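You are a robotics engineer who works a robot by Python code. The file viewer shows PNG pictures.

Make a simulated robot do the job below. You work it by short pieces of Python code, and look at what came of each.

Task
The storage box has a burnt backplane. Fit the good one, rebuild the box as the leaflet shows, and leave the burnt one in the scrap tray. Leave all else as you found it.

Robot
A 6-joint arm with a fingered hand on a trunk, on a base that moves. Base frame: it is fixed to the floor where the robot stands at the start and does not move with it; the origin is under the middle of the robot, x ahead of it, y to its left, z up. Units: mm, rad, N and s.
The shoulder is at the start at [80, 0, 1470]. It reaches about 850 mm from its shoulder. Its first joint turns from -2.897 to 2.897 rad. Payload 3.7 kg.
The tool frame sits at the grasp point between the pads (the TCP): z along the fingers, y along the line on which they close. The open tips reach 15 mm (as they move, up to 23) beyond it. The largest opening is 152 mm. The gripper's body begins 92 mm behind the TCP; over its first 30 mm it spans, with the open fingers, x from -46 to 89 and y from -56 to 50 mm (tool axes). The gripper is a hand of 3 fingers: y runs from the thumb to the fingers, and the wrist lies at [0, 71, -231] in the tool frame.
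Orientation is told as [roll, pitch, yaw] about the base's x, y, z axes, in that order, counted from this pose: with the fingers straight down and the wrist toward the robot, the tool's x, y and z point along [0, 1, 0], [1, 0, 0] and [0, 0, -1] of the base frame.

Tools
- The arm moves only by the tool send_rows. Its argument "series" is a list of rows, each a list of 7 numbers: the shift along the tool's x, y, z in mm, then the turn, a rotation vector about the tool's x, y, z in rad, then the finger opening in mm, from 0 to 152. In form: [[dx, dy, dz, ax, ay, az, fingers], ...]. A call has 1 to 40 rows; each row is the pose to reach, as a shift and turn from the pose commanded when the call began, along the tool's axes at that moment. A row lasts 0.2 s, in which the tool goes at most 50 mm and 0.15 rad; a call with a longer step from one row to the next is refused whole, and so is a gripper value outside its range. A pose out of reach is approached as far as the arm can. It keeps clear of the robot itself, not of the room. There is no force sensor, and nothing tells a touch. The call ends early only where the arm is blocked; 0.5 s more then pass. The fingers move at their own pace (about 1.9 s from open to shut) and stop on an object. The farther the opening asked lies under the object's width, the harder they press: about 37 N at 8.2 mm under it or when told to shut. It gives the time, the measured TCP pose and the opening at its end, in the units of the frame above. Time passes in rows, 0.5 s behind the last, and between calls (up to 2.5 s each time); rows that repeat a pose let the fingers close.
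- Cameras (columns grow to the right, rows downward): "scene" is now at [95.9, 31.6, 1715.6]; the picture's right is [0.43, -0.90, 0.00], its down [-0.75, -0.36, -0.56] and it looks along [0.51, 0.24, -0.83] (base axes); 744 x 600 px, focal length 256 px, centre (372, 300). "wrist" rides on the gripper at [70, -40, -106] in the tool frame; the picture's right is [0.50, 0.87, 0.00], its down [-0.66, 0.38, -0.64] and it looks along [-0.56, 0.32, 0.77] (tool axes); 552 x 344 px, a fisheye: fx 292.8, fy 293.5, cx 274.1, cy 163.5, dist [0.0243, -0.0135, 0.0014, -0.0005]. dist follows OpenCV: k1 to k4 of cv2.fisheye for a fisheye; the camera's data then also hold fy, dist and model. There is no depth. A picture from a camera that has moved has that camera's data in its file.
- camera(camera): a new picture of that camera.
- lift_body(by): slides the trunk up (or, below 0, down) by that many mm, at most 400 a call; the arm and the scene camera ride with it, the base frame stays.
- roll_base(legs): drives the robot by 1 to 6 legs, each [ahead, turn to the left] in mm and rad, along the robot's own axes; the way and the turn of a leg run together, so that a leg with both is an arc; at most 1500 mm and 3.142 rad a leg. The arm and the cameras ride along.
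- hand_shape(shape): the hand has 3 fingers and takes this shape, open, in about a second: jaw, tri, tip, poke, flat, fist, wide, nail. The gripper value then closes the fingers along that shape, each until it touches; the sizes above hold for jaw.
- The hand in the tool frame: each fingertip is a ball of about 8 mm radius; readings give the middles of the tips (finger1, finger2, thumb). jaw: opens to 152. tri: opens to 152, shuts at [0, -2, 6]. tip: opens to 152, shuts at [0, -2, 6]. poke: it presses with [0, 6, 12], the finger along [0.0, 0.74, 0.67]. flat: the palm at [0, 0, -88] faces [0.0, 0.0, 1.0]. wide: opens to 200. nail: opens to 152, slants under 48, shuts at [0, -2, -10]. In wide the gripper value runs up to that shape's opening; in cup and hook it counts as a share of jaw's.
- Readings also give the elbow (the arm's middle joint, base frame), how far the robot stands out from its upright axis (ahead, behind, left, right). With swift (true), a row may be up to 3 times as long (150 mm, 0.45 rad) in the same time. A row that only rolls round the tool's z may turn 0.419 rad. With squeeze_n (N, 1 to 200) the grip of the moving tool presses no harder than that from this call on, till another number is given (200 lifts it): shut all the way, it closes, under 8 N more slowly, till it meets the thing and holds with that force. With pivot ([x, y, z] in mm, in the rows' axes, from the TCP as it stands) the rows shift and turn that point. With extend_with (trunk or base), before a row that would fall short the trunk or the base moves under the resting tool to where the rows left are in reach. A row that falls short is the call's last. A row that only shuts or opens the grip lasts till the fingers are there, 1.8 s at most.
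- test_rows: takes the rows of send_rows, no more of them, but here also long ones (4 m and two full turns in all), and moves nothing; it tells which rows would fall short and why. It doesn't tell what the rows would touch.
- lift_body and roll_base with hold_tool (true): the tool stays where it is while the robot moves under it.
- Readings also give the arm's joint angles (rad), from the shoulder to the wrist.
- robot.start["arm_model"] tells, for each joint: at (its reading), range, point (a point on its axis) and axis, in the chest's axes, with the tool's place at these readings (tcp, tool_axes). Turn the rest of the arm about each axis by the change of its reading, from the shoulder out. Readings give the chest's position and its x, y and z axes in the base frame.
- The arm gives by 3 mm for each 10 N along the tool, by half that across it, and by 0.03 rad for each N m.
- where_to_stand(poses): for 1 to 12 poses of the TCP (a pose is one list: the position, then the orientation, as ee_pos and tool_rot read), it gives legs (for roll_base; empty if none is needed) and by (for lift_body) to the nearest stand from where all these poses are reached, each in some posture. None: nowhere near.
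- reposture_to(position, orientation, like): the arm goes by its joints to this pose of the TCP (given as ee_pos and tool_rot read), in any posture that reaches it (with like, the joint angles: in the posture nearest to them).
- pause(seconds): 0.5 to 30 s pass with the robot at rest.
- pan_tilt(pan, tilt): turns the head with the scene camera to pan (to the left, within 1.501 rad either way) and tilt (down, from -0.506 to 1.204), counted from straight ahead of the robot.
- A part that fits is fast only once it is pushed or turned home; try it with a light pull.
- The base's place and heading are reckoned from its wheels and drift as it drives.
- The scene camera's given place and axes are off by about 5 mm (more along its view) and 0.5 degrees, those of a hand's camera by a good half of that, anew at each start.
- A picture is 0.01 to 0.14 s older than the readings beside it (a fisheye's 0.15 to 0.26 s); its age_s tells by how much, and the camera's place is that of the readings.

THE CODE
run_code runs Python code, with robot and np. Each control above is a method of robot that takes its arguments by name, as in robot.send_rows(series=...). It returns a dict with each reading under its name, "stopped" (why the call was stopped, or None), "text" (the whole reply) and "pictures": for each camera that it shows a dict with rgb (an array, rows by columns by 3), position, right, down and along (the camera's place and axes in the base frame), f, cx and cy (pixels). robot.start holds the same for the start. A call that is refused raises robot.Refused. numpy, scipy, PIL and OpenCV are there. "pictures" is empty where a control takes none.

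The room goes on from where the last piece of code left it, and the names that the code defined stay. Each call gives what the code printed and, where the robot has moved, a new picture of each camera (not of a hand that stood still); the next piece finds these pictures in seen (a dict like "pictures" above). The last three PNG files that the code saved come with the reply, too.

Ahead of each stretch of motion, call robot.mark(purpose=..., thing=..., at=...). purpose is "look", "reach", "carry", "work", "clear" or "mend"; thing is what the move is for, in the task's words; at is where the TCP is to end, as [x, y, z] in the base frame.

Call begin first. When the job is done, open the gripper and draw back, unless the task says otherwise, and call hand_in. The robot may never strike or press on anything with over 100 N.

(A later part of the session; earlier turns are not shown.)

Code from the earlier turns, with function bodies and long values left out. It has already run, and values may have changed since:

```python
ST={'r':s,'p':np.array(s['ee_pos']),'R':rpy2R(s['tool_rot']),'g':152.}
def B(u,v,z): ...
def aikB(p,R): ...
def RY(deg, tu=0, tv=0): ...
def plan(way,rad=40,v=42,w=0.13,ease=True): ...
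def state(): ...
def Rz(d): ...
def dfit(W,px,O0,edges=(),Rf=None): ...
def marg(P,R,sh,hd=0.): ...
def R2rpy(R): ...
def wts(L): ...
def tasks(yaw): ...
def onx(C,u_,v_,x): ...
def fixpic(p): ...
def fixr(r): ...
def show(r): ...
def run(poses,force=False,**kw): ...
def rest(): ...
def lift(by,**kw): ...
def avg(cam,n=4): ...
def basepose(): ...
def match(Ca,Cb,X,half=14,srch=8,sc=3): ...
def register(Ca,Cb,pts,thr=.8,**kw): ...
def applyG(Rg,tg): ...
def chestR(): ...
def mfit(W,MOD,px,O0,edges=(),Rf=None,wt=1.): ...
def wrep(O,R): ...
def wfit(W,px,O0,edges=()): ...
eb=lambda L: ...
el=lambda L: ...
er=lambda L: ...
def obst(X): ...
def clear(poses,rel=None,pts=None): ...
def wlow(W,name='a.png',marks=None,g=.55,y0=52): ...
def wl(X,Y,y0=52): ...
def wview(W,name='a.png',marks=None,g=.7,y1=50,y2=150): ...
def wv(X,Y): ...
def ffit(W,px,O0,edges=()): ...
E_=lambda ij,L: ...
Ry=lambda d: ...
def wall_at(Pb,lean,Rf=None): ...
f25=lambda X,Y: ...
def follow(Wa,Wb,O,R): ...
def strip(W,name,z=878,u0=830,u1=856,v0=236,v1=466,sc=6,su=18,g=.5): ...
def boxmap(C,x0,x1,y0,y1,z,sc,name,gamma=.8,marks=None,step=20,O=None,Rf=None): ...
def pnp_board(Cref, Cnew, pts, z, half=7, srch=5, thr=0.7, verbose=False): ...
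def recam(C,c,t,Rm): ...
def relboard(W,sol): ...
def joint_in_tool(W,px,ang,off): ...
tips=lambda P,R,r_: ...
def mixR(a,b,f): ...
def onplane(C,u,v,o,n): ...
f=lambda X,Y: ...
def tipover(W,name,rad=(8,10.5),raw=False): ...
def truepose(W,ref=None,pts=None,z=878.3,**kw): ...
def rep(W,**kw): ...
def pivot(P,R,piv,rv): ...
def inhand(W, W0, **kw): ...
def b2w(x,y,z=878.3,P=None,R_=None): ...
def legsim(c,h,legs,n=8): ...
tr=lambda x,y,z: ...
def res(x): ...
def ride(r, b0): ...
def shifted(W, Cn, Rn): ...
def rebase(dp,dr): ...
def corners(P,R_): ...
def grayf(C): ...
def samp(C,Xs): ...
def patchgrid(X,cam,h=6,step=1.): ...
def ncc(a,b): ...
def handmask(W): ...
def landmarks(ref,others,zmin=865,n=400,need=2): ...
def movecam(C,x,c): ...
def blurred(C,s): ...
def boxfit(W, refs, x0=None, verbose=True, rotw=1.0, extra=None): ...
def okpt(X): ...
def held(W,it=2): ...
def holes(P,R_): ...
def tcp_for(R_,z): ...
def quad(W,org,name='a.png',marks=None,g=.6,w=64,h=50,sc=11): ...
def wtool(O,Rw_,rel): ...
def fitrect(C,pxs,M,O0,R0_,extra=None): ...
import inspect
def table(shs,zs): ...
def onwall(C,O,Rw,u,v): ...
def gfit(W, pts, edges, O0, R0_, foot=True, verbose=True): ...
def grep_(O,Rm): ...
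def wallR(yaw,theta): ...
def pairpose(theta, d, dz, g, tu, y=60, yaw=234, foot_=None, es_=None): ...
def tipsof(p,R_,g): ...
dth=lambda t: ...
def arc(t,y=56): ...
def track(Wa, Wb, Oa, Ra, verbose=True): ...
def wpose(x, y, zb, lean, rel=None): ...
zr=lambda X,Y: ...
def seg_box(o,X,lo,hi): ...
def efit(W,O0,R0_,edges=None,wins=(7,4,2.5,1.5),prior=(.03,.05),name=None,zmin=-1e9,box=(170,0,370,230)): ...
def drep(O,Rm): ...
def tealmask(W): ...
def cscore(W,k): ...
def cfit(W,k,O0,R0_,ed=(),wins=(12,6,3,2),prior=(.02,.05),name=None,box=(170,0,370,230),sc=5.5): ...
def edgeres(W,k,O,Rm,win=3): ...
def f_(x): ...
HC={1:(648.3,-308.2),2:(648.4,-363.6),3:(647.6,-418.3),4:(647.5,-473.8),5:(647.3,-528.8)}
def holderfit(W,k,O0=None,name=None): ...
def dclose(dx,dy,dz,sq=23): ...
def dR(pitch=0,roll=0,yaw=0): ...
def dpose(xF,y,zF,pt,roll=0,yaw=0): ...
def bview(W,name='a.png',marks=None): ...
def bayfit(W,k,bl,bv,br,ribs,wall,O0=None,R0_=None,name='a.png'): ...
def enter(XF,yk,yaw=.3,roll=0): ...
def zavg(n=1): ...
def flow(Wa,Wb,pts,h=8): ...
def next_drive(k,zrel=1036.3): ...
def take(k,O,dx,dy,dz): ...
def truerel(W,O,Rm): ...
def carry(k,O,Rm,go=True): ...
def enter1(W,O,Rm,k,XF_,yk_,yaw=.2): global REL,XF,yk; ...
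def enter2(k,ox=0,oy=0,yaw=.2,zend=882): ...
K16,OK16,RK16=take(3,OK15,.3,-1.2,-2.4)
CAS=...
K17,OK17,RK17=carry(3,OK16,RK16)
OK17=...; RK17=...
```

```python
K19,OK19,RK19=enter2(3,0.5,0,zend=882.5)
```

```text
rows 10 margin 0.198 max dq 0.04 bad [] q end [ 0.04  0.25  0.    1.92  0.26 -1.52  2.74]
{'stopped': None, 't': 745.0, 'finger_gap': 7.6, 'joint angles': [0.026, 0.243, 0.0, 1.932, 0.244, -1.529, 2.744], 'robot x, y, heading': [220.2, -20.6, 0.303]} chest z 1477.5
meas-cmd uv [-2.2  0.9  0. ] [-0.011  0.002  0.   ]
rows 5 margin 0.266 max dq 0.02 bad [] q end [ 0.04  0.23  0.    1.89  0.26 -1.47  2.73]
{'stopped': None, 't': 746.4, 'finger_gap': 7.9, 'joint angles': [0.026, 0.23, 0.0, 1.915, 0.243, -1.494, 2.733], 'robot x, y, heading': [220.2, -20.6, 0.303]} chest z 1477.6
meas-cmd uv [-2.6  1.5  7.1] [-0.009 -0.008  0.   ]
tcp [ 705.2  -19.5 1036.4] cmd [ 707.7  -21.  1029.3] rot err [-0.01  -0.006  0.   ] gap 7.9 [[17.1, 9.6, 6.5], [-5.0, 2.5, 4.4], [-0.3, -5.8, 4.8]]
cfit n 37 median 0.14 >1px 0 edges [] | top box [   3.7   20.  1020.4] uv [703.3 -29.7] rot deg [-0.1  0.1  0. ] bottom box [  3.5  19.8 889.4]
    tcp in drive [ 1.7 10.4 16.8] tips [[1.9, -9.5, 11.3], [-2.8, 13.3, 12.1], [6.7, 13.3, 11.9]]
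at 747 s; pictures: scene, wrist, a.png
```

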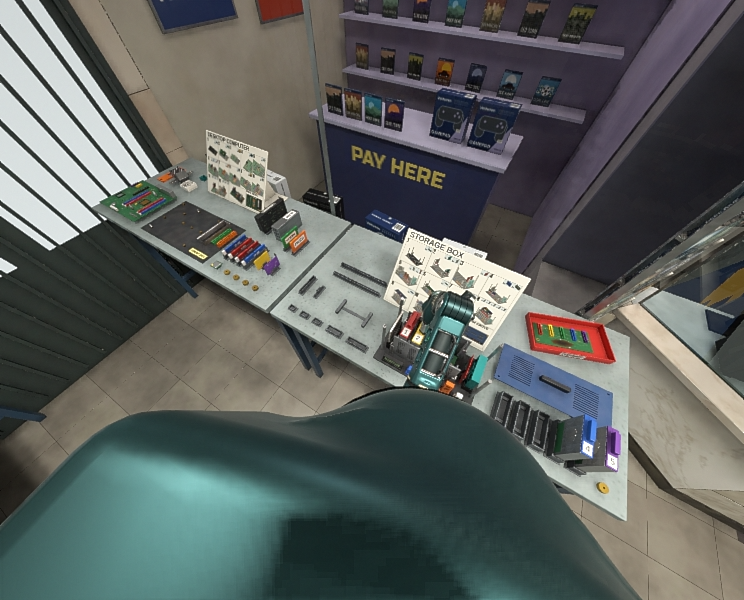

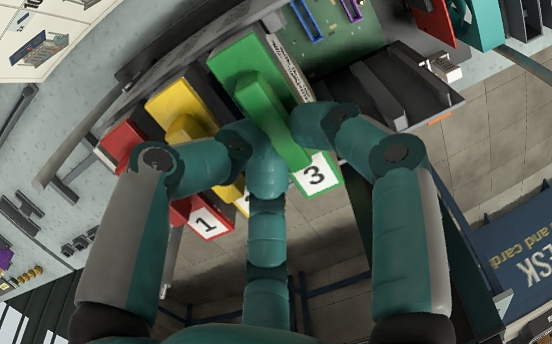

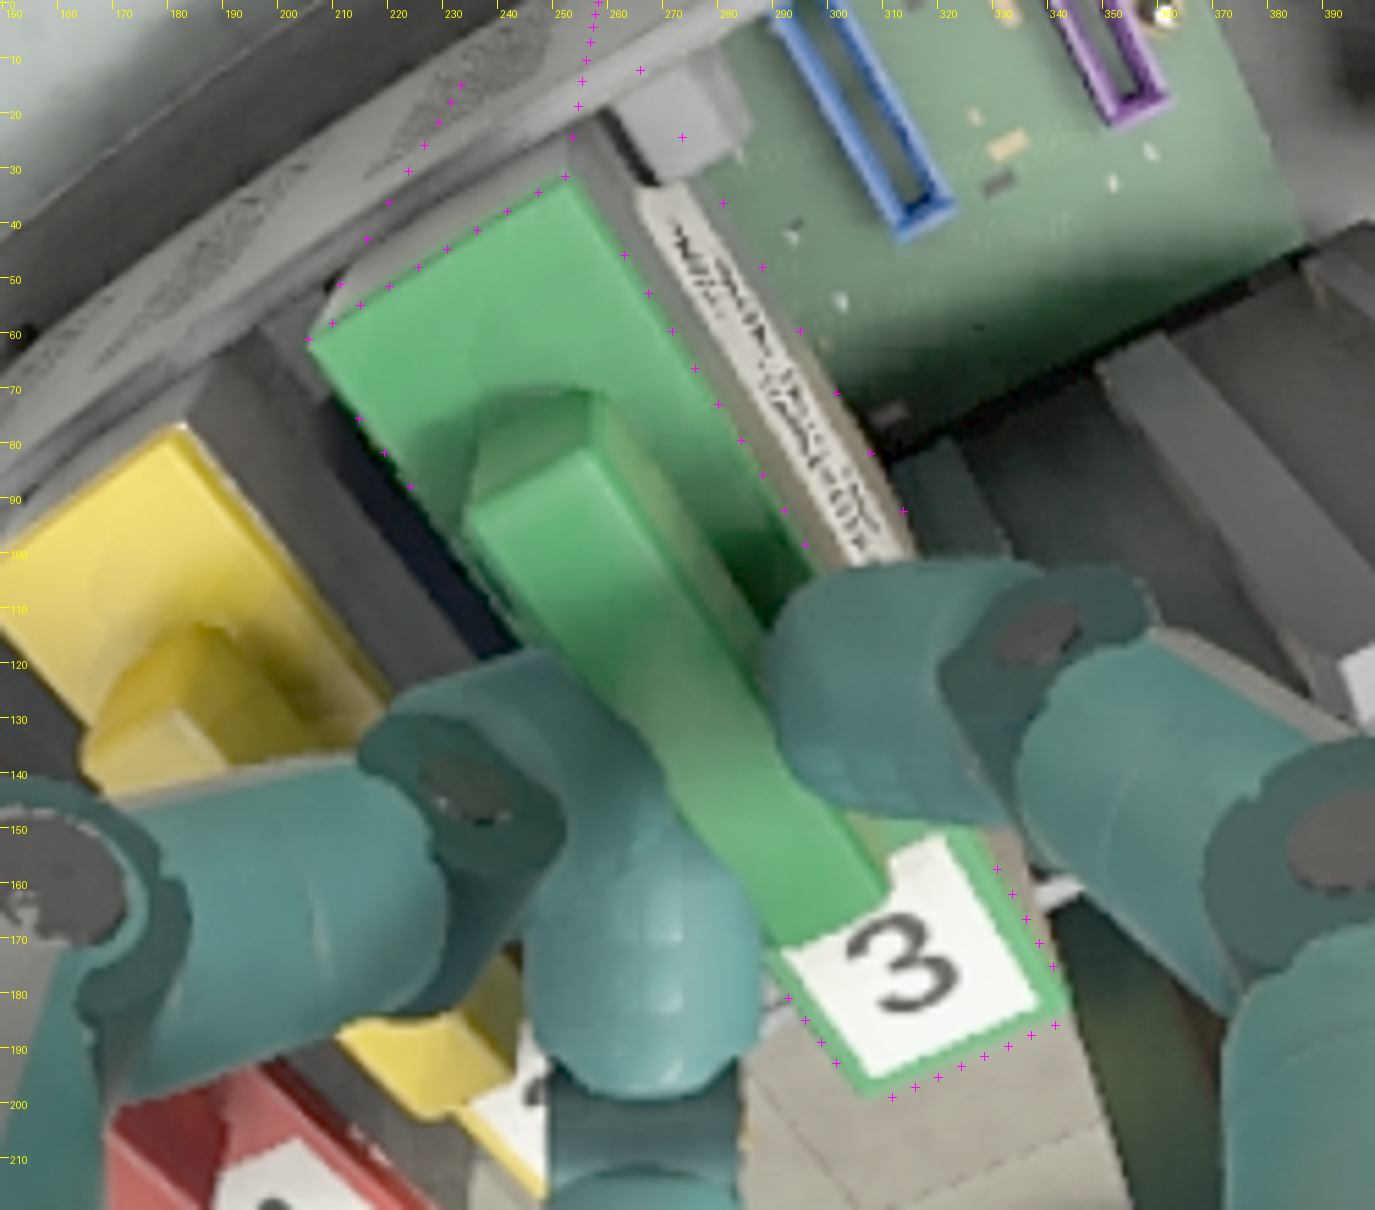

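```python
K20,OK20,RK20=next_drive(4,1036.)
```

```text
{'hand post': 37.7}
rows 4 margin 0.254 max dq 0.12 bad [] q end [ 0.09  0.3   0.    1.99  0.32 -1.66  2.75]
{'stopped': None, 't': 748.2, 'finger_gap': 37.7, 'joint angles': [0.084, 0.297, 0.0, 2.009, 0.314, -1.67, 2.752], 'robot x, y, heading': [220.1, -20.6, 0.303]} chest z 1477.5
meas-cmd uv [-2.5  0.9  0.6] [-0.009 -0.002  0.002]
rows 14 margin 0.154 max dq 0.22 bad [] q end [ 1.06  0.82  0.    0.82  0.7  -1.57  1.67]
{'stopped': None, 't': 751.5, 'finger_gap': 36.4, 'joint angles': [1.054, 0.798, 0.0, 0.873, 0.688, -1.59, 1.693], 'robot x, y, heading': [220.2, -20.6, 0.303]} chest z 1477.5
meas-cmd uv [-2.7  1.6  4.4] [-0.011 -0.    -0.001]
tcp [ 651.7 -467.4 1024.2] cmd [ 655.5 -470.3 1020.5] rot err [-0.009  0.003 -0.002] gap 36.4 [[23.3, 13.2, 5.2], [-21.9, 13.1, 5.6], [0.0, -26.8, 5.5]]
cfit n 39 median 0.12 >1px 4 edges [] | top box [ -45.1 -425.5 1005.8] uv [ 652.5 -474.9] rot deg [-0.  0.  0.] bottom box [ -45.2 -425.5  874.8]
    tcp in drive [-0.5  7.1 19.4] tips [[-0.2, -19.7, 14.5], [-22.8, 19.4, 13.8], [22.7, 20.5, 13.7]]
at 752 s; pictures: scene, wrist, a.png
```

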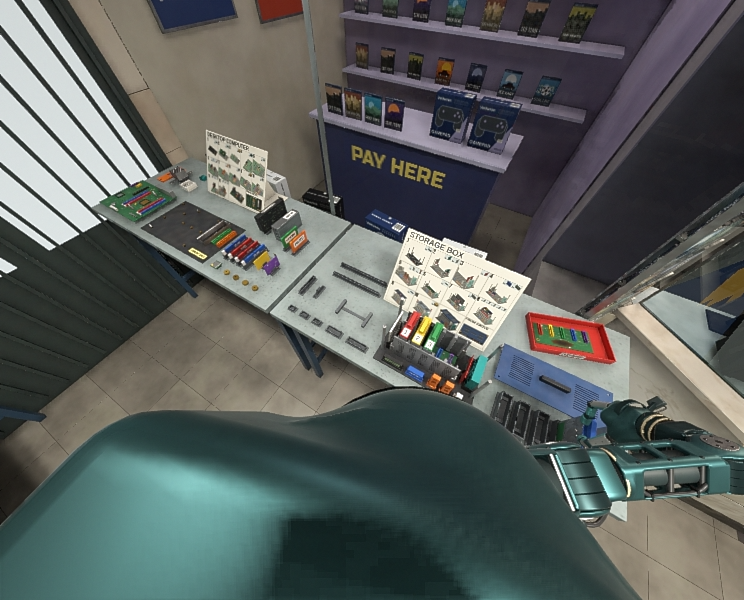

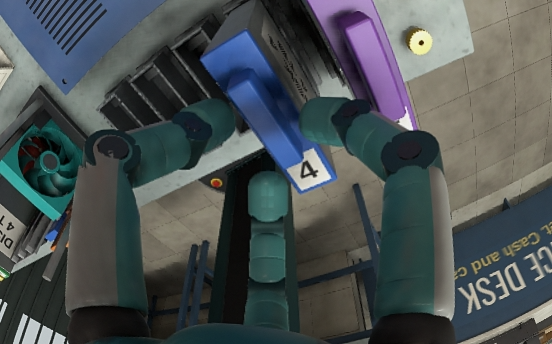

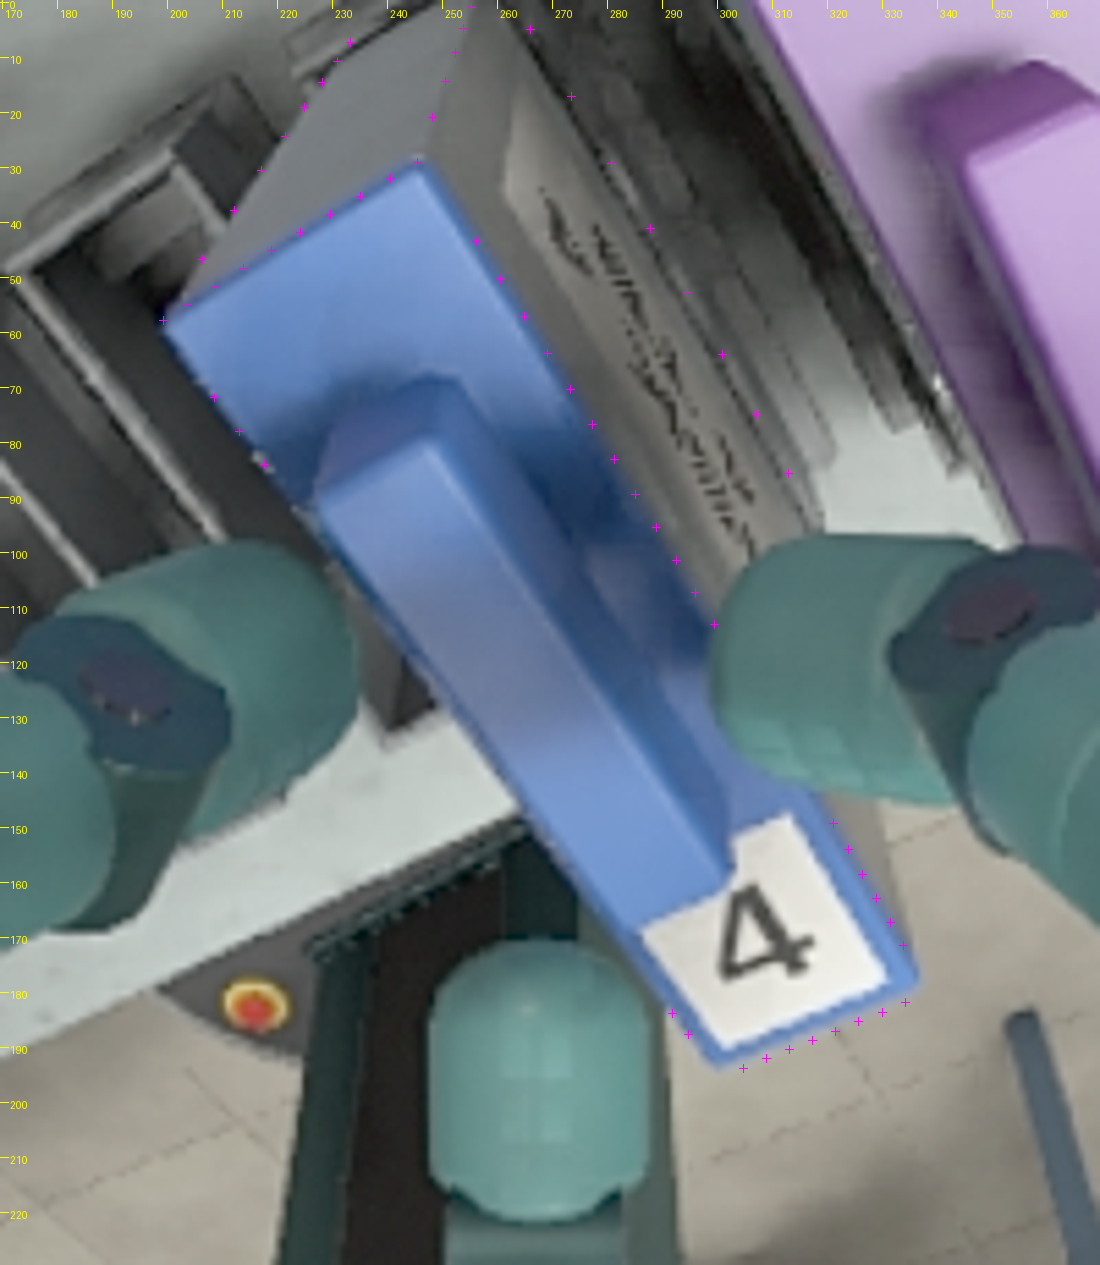

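```python
K21,OK21,RK21=take(4,OK20,.7,-1.4,-2.4)
```

```text
rows 3 margin 0.44 max dq 0.08 bad [] q end [ 1.04  0.79  0.    0.87  0.68 -1.57  1.68]
{'stopped': None, 't': 753.6, 'finger_gap': 16.2, 'joint angles': [1.044, 0.775, 0.0, 0.911, 0.672, -1.587, 1.702], 'robot x, y, heading': [220.1, -20.6, 0.303]} chest z 1477.3
meas-cmd uv [-2.1 -0.9  3.3] [-0.007  0.008 -0.004]
rows 6 margin 0.399 max dq 0.04 bad [] q end [ 1.04  0.78  0.    0.93  0.68 -1.61  1.72]
{'stopped': None, 't': 755.7, 'finger_gap': 15.8, 'joint angles': [1.042, 0.77, 0.0, 0.976, 0.674, -1.632, 1.74], 'robot x, y, heading': [220.2, -20.6, 0.303]} chest z 1478.3
meas-cmd uv [-1.7  1.1  4.3] [-0.008  0.007 -0.004]
tcp [ 654.4 -465.2 1035.1] cmd [ 656.2 -466.4 1031.1] rot err [-0.008  0.007 -0.004] gap 15.8 [[17.2, 10.1, 6.3], [-7.0, 4.3, 4.0], [0.0, -6.8, 2.1]]
cfit n 36 median 0.11 >1px 3 edges [] | top box [ -42.9 -424.  1019.8] uv [ 654.8 -473.5] rot deg [-0.4  0.4  0.1] bottom box [ -43.7 -425.   888.8]
    tcp in drive [-0.4  9.5 16.1] tips [[-0.5, -10.6, 10.2], [-7.6, 13.3, 12.0], [5.5, 12.9, 13.9]]
at 756 s; pictures: scene, wrist, a.png
```

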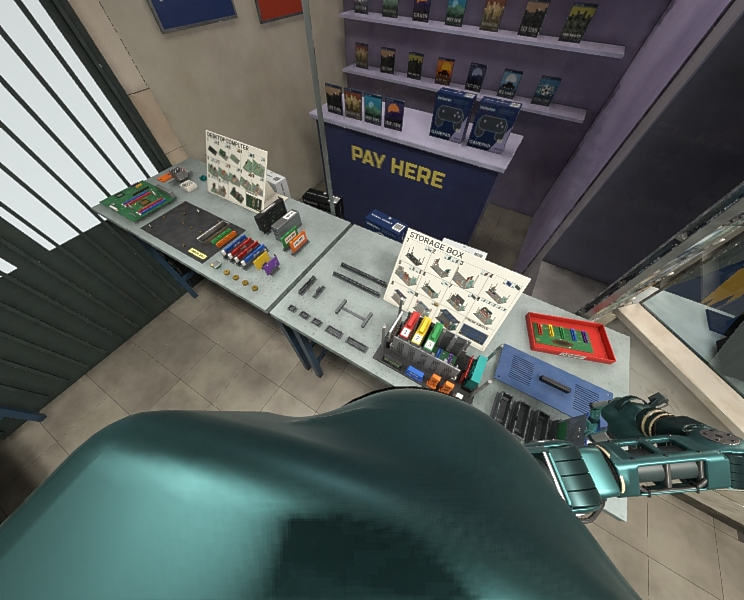

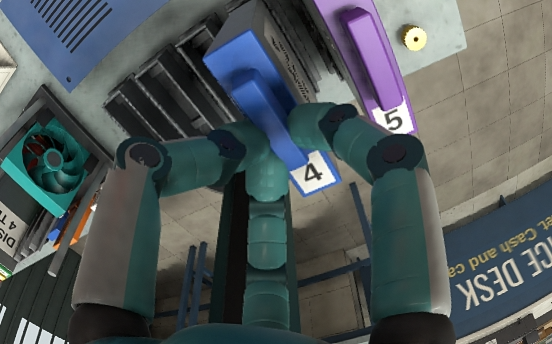

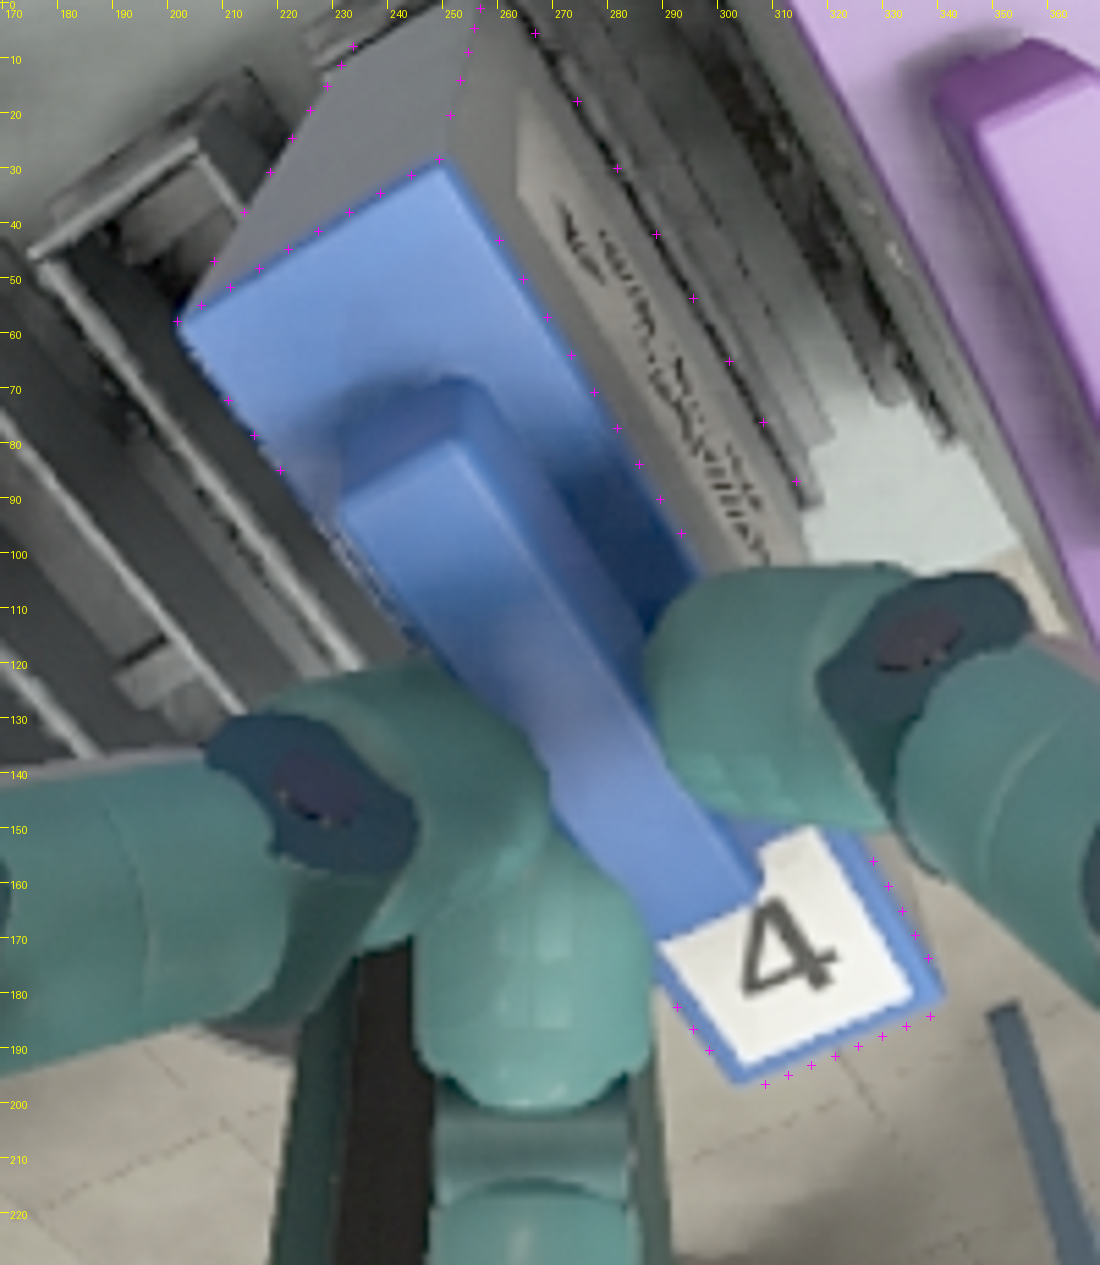

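```python
REL=truerel(K21,OK21,RK21)
poses=carry(4,OK21,RK21,go=False)
K22,OK22,RK22=carry(4,OK21,RK21)
```

```text
clear of posts 17.1 last rows [[46.7, -101.8, 1197.3], [37.0, -73.3, 1190.3], [26.6, -45.0, 1182.8], [12.6, -25.3, 1166.4], [0.1, -22.4, 1147.0], [-5.7, -21.0, 1137.9]]
rows 20 margin 0.041 max dq 0.11 bad [] q end [ 0.18  0.37  0.    2.23  0.39 -1.88  2.77]
clear of posts 17.1 last rows [[46.7, -101.8, 1197.3], [37.0, -73.3, 1190.3], [26.6, -45.0, 1182.8], [12.6, -25.3, 1166.4], [0.1, -22.4, 1147.0], [-5.7, -21.0, 1137.9]]
rows 20 margin 0.041 max dq 0.11 bad [] q end [ 0.18  0.37  0.    2.23  0.39 -1.88  2.77]
{'stopped': None, 't': 760.7, 'finger_gap': 15.4, 'joint angles': [0.171, 0.374, 0.0, 2.231, 0.38, -1.888, 2.772], 'robot x, y, heading': [220.2, -20.6, 0.303]} chest z 1477.3
meas-cmd uv [-1.3  2.5 -0.2] [-0.007  0.005 -0.002]
tcp [ 692.4  -60.4 1154. ] cmd [ 693.5  -62.6 1154. ] rot err [-0.007  0.005 -0.002] gap 15.4 [[17.2, 10.1, 6.3], [-5.4, 4.0, 3.0], [0.0, -6.8, 2.1]]
cfit n 36 median 0.13 >1px 3 edges [] | top box [  -6.6  -20.9 1137.3] uv [692.9 -70.5] rot deg [-0.1 -4.4  1.3] bottom box [   3.5  -21.  1006.7]
    tcp in drive [-0.   9.4 16.9] tips [[-0.6, -10.6, 11.0], [-6.1, 12.2, 13.8], [5.9, 12.6, 14.8]]
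at 761 s; pictures: scene, wrist, a.png
```

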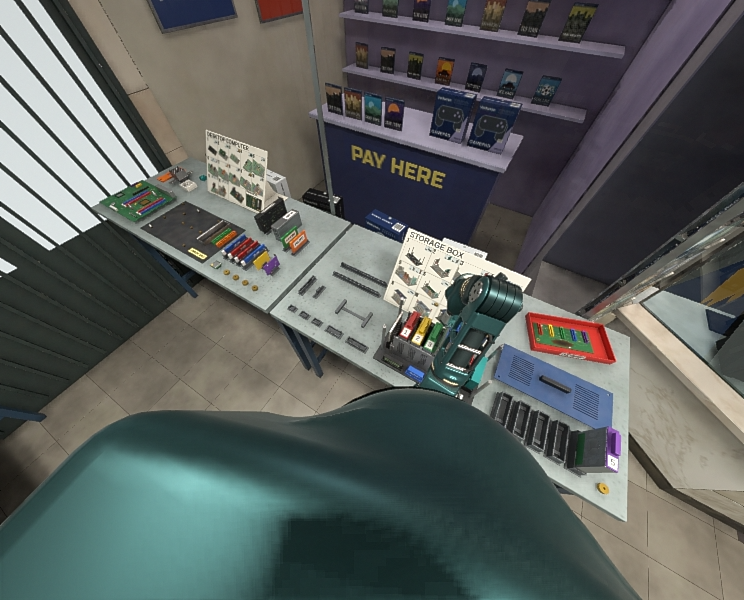

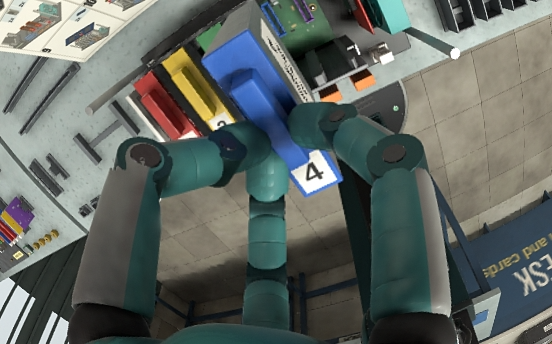

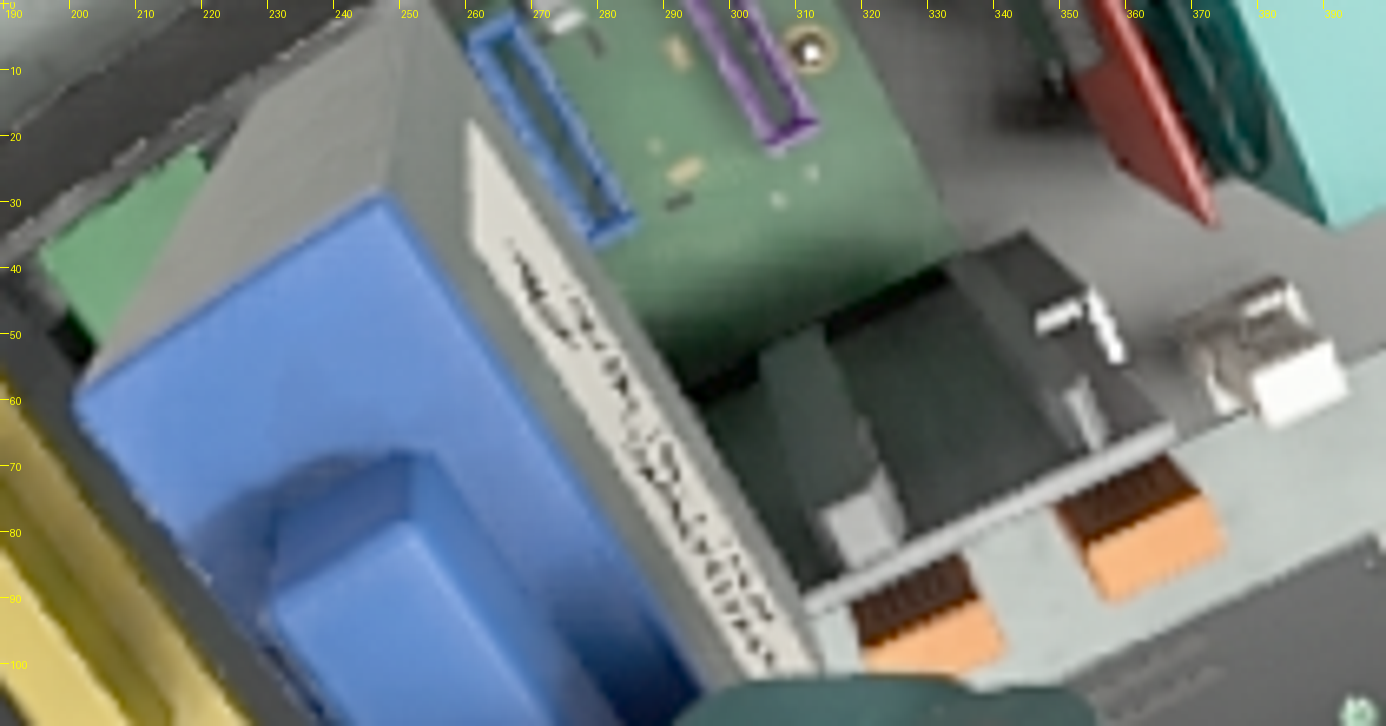

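```python
OK22,RK22=bayfit(K22,4,[(242,122),(182,215),(120,315)],[(392,150),(400,60)],[(465,60),(540,180),(640,320),(705,420),(795,590)],[(858,530)],[(950,521),(1130,433)])
```

```text
cfit n 36 median 0.11 >1px 6 edges [ 0.2 -0.1 -0.3  0.4 -0.9  0.1  0.5 -1.  -1.4  0.1] | top box [  -6.5  -20.9 1137.4] uv [692.9 -70.5] rot deg [ 2.3 -4.6  1.3] bottom box [   3.8  -15.6 1007. ]
    tcp in drive [-0.1 10.1 16.4] tips [[-0.6, -10.2, 11.3], [-6.2, 12.7, 13.1], [5.9, 13.2, 14.1]]
ribs [[-43.8, -40.5, 994.0]] wall [[-48.5, -53.3, 995.0], [-48.1, -83.0, 995.0]]
F [ -46.4  -16.7 1002.9] rear [  54.1  -14.5 1011. ]
at 761 s; pictures: a.png
```

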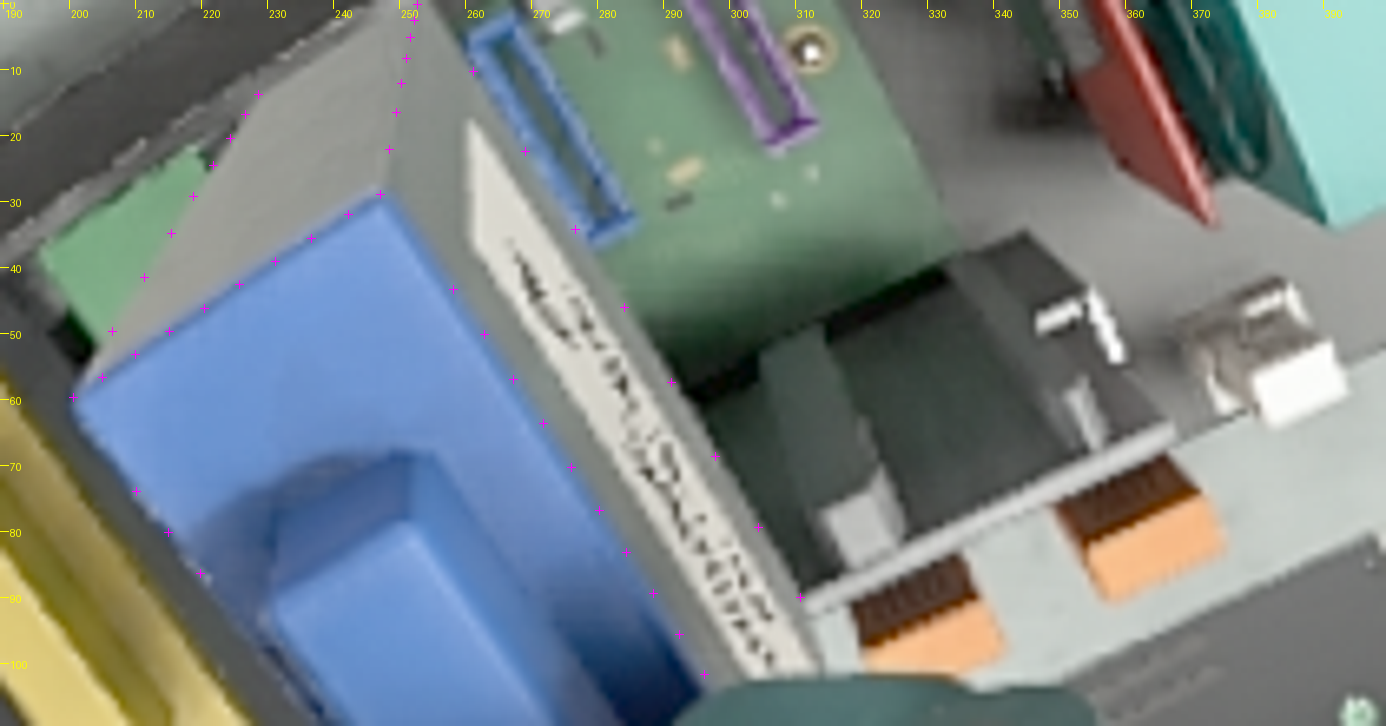

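```python
E1S=inspect.getsource(enter1).replace("((3.5,1001,4.6),","((3.3,1002,4.7),(3.6,1000,4.9),");exec(E1S)
K23,OK23,RK23=enter1(K22,OK22,RK22,4,-48.4,-20.6,yaw=.3)
```

```text
rows 8 margin 0.127 max dq 0.05 bad [] q end [ 0.15  0.32  0.    2.2   0.32 -1.81  2.74]
{'stopped': None, 't': 763.2, 'finger_gap': 15.4, 'joint angles': [0.133, 0.318, 0.0, 2.208, 0.3, -1.819, 2.738], 'robot x, y, heading': [220.2, -20.6, 0.303]} chest z 1477.3
meas-cmd uv [-1.5  0.5  1.7] [-0.014  0.002 -0.002]
tcp [ 691.5  -61.  1131.5] cmd [ 693.   -61.5 1129.6] rot err [-0.014  0.002 -0.002] gap 15.4 [[17.2, 10.1, 6.3], [-5.4, 4.0, 3.0], [-0.1, -6.9, 1.6]]
cfit n 37 median 0.23 >1px 0 edges [] | top box [  -7.9  -19.5 1113.8] uv [691.5 -69.1] rot deg [-3.9 -3.3  0.5] bottom box [ -0.3 -28.4 983.3]
    tcp in drive [-0.   8.8 18. ] tips [[-0.5, -11.1, 11.7], [-6.1, 11.6, 14.8], [6.0, 12.2, 16.5]]
at 764 s; pictures: scene, wrist, a.png
```

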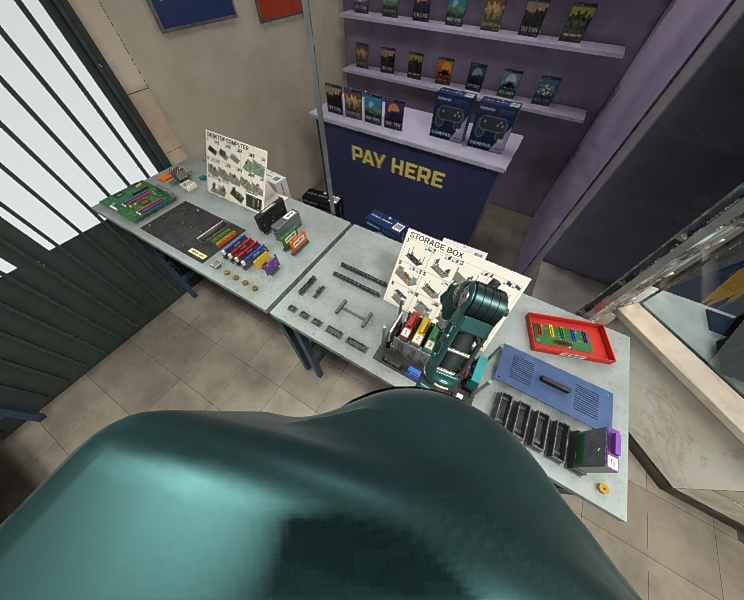

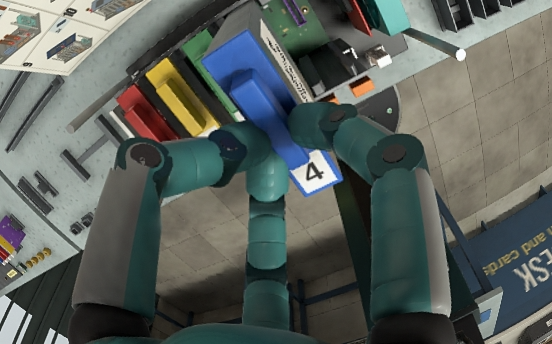

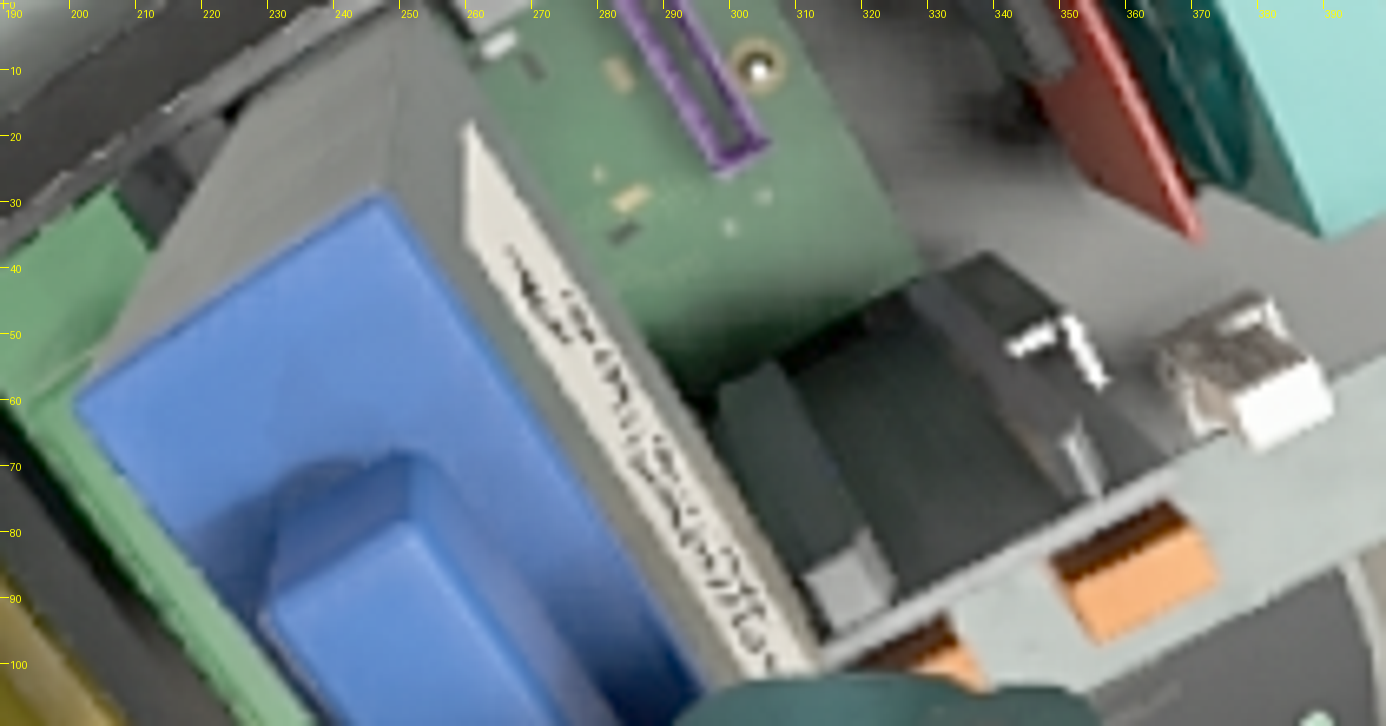

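```python
OK23,RK23=bayfit(K23,4,[(222,145),(178,215),(115,320)],[(388,150),(393,70)],[(465,70),(535,180),(635,320),(700,420),(795,590)],[(848,587)],[(950,572),(1130,482)])
```

```text
cfit n 37 median 0.21 >1px 7 edges [ 0.1 -0.1 -0.2  0.4 -1.   0.4  0.7 -0.7 -1.1 -0.1] | top box [  -7.6  -19.7 1115. ] uv [691.8 -69.3] rot deg [-0.2 -4.5  0.5] bottom box [  2.6 -20.2 984.4]
    tcp in drive [-0.1 10.1 16.2] tips [[-0.6, -10.2, 11.2], [-6.2, 12.7, 13.0], [5.9, 13.4, 14.4]]
ribs [[-44.9, -40.3, 994.0]] wall [[-49.6, -53.7, 995.0], [-50.0, -81.6, 995.0]]
F [-47.6 -20.6 980.4] rear [ 52.9 -19.7 988.3]
at 764 s; pictures: a.png
```

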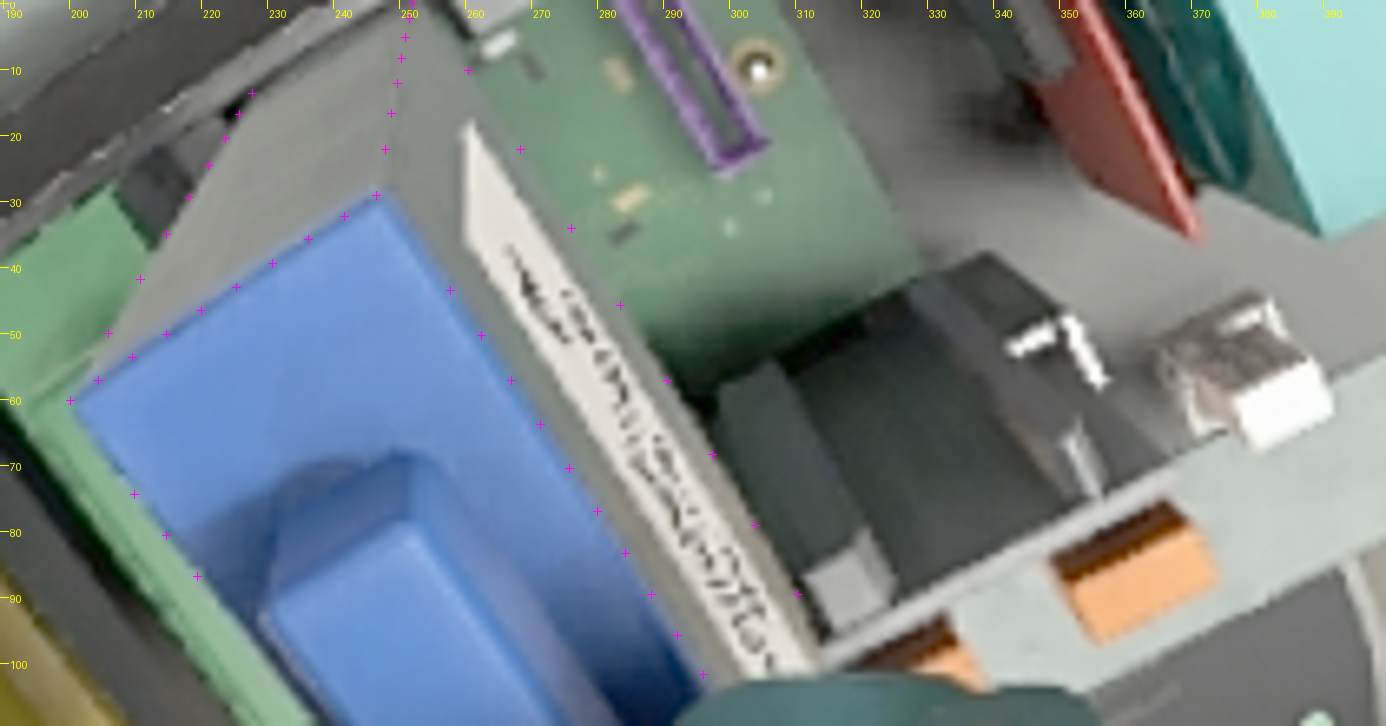

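```python
K24,OK24,RK24=enter2(4,-.3,0,yaw=.3,zend=882)
```

```text
rows 10 margin 0.209 max dq 0.04 bad [] q end [ 0.14  0.24  0.    1.94  0.3  -1.56  2.65]
{'stopped': None, 't': 766.0, 'finger_gap': 15.4, 'joint angles': [0.134, 0.236, 0.0, 1.948, 0.291, -1.56, 2.66], 'robot x, y, heading': [220.2, -20.6, 0.303]} chest z 1477.3
meas-cmd uv [-1.7  0.7  0.9] [-0.011  0.002 -0.001]
rows 5 margin 0.351 max dq 0.01 bad [] q end [ 0.14  0.22  0.    1.91  0.31 -1.51  2.64]
{'stopped': None, 't': 767.5, 'finger_gap': 15.8, 'joint angles': [0.133, 0.225, 0.0, 1.923, 0.29, -1.524, 2.649], 'robot x, y, heading': [220.2, -20.6, 0.303]} chest z 1477.7
meas-cmd uv [-1.5  1.2  6. ] [-0.008 -0.006 -0.001]
tcp [ 703.1  -60.3 1035.2] cmd [ 704.7  -61.5 1029.2] rot err [-0.008 -0.006 -0.001] gap 15.8 [[17.2, 10.1, 6.3], [-6.0, 3.1, 2.7], [-0.1, -6.9, 1.6]]
cfit n 36 median 0.1 >1px 3 edges [] | top box [   3.7  -20.5 1020.4] uv [703.2 -70.2] rot deg [-0.4 -0.1  0.5] bottom box [  3.9 -21.3 889.4]
    tcp in drive [-0.3 10.1 15.6] tips [[-0.8, -10.2, 10.5], [-5.8, 13.7, 12.6], [5.7, 13.4, 13.9]]
at 768 s; pictures: scene, wrist, a.png
```

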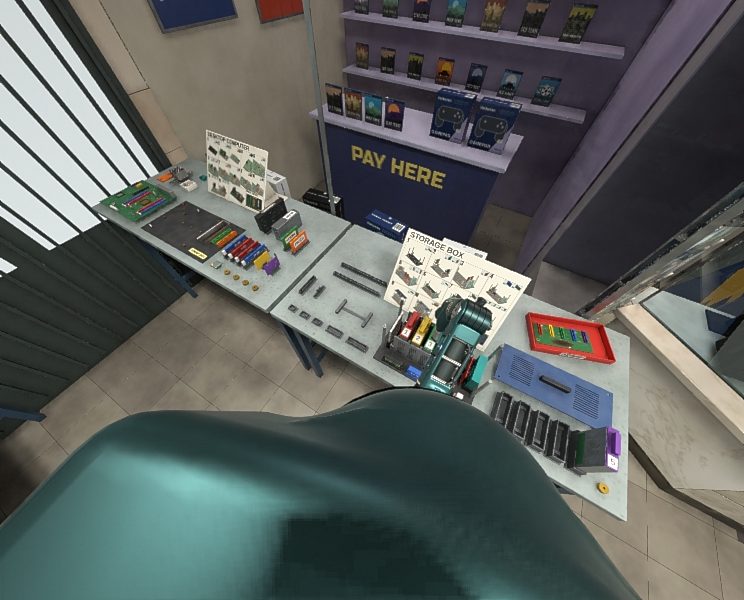

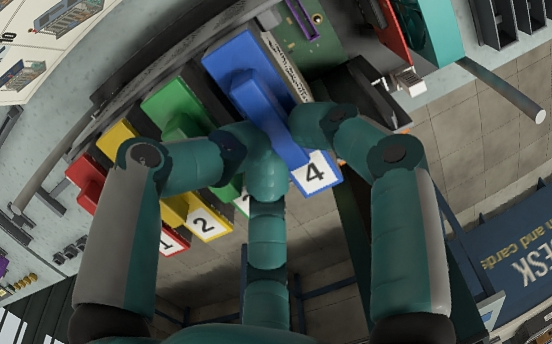

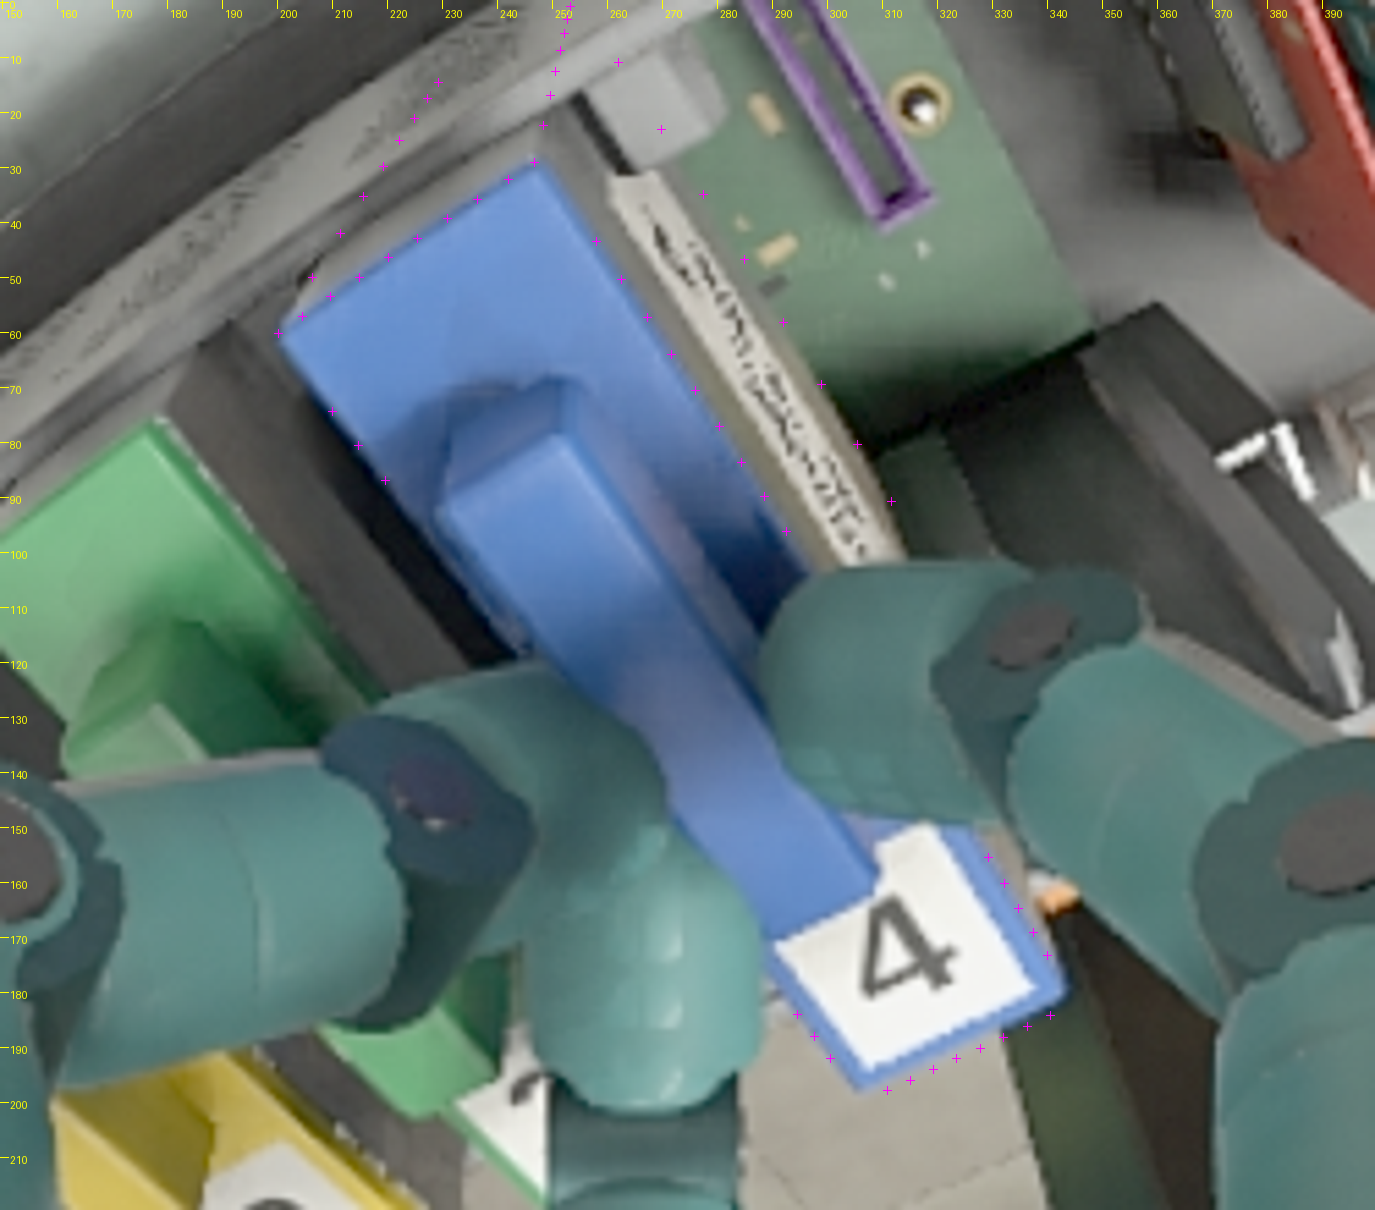

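```python
for z in (1088,1065,1045,1030,1018):
    so=aikB(B(655.3,-526,z),RY(210));print(z,None if not so else (so[0][0].round(2),round(so[0][1],2)))
```

```text
1088 (array([ 1.11,  1.13,  0.  ,  0.41,  0.7 , -1.53,  1.57]), np.float64(0.37))
1065 None
1045 None
1030 None
1018 None
at 768 s; pictures: none, as the robot has not moved
```

```python
p=ST['p'].copy();Rn=ST['R'].copy();p[2]=1035
rel_=[(p,Rn,0),(p+B(-1.5,-5,.5),Rn,32)]
sv=(ST['p'],ST['g']);ST['p'],ST['g']=rel_[-1][0]+[0,0,10],35
tg=B(HC[5][0]+8.3,HC[5][1]+2,1102)
fl=[(ST['p'].copy(),mixR(Rn,RY(210),.2),35)]+plan([(p+B(-2,-6,55),RY(210),35),(tg+B(1,40,0),RY(210),35)],rad=[28],v=44,ease=False)+[(tg+B(0,d_,0),RY(210),35) for d_ in (20,9,3,0)]
ST['p'],ST['g']=sv
clear(fl)
robot.mark(purpose="clear",thing="drive 4",at=(p+[0,0,55]).tolist());run(rel_+fl[:2])
robot.mark(purpose="reach",thing="drive 5",at=(tg-[0,0,80]).tolist());run(fl[2:])
rest();state()
```

```text
{'hand post': 44.0}
rows 4 margin 0.292 max dq 0.15 bad [] q end [ 0.22  0.31  0.    2.01  0.4  -1.72  2.67]
{'stopped': None, 't': 769.2, 'finger_gap': 37.3, 'joint angles': [0.209, 0.312, 0.0, 2.014, 0.387, -1.728, 2.674], 'robot x, y, heading': [220.1, -20.6, 0.303]} chest z 1477.1
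meas-cmd uv [-1.6  0.7  1.5] [-0.011  0.005 -0.002]
rows 14 margin 0.135 max dq 0.24 bad [] q end [ 1.11  1.09  0.    0.54  0.7  -1.6   1.63]
{'stopped': None, 't': 772.2, 'finger_gap': 36.4, 'joint angles': [1.11, 1.082, 0.0, 0.585, 0.695, -1.623, 1.651], 'robot x, y, heading': [220.2, -20.6, 0.303]} chest z 1477.9
meas-cmd uv [-1.3  0.2  5.8] [-0.007  0.002 -0.002]
tcp [ 654.4 -526.2 1107.9] cmd [ 655.6 -526.8 1102. ] rot err [-0.007  0.002 -0.002] gap 36.4 [[23.0, 12.6, 6.4], [-21.8, 11.6, 5.8], [-1.1, -26.7, 6.1]]
at 773 s; pictures: scene, wrist
```

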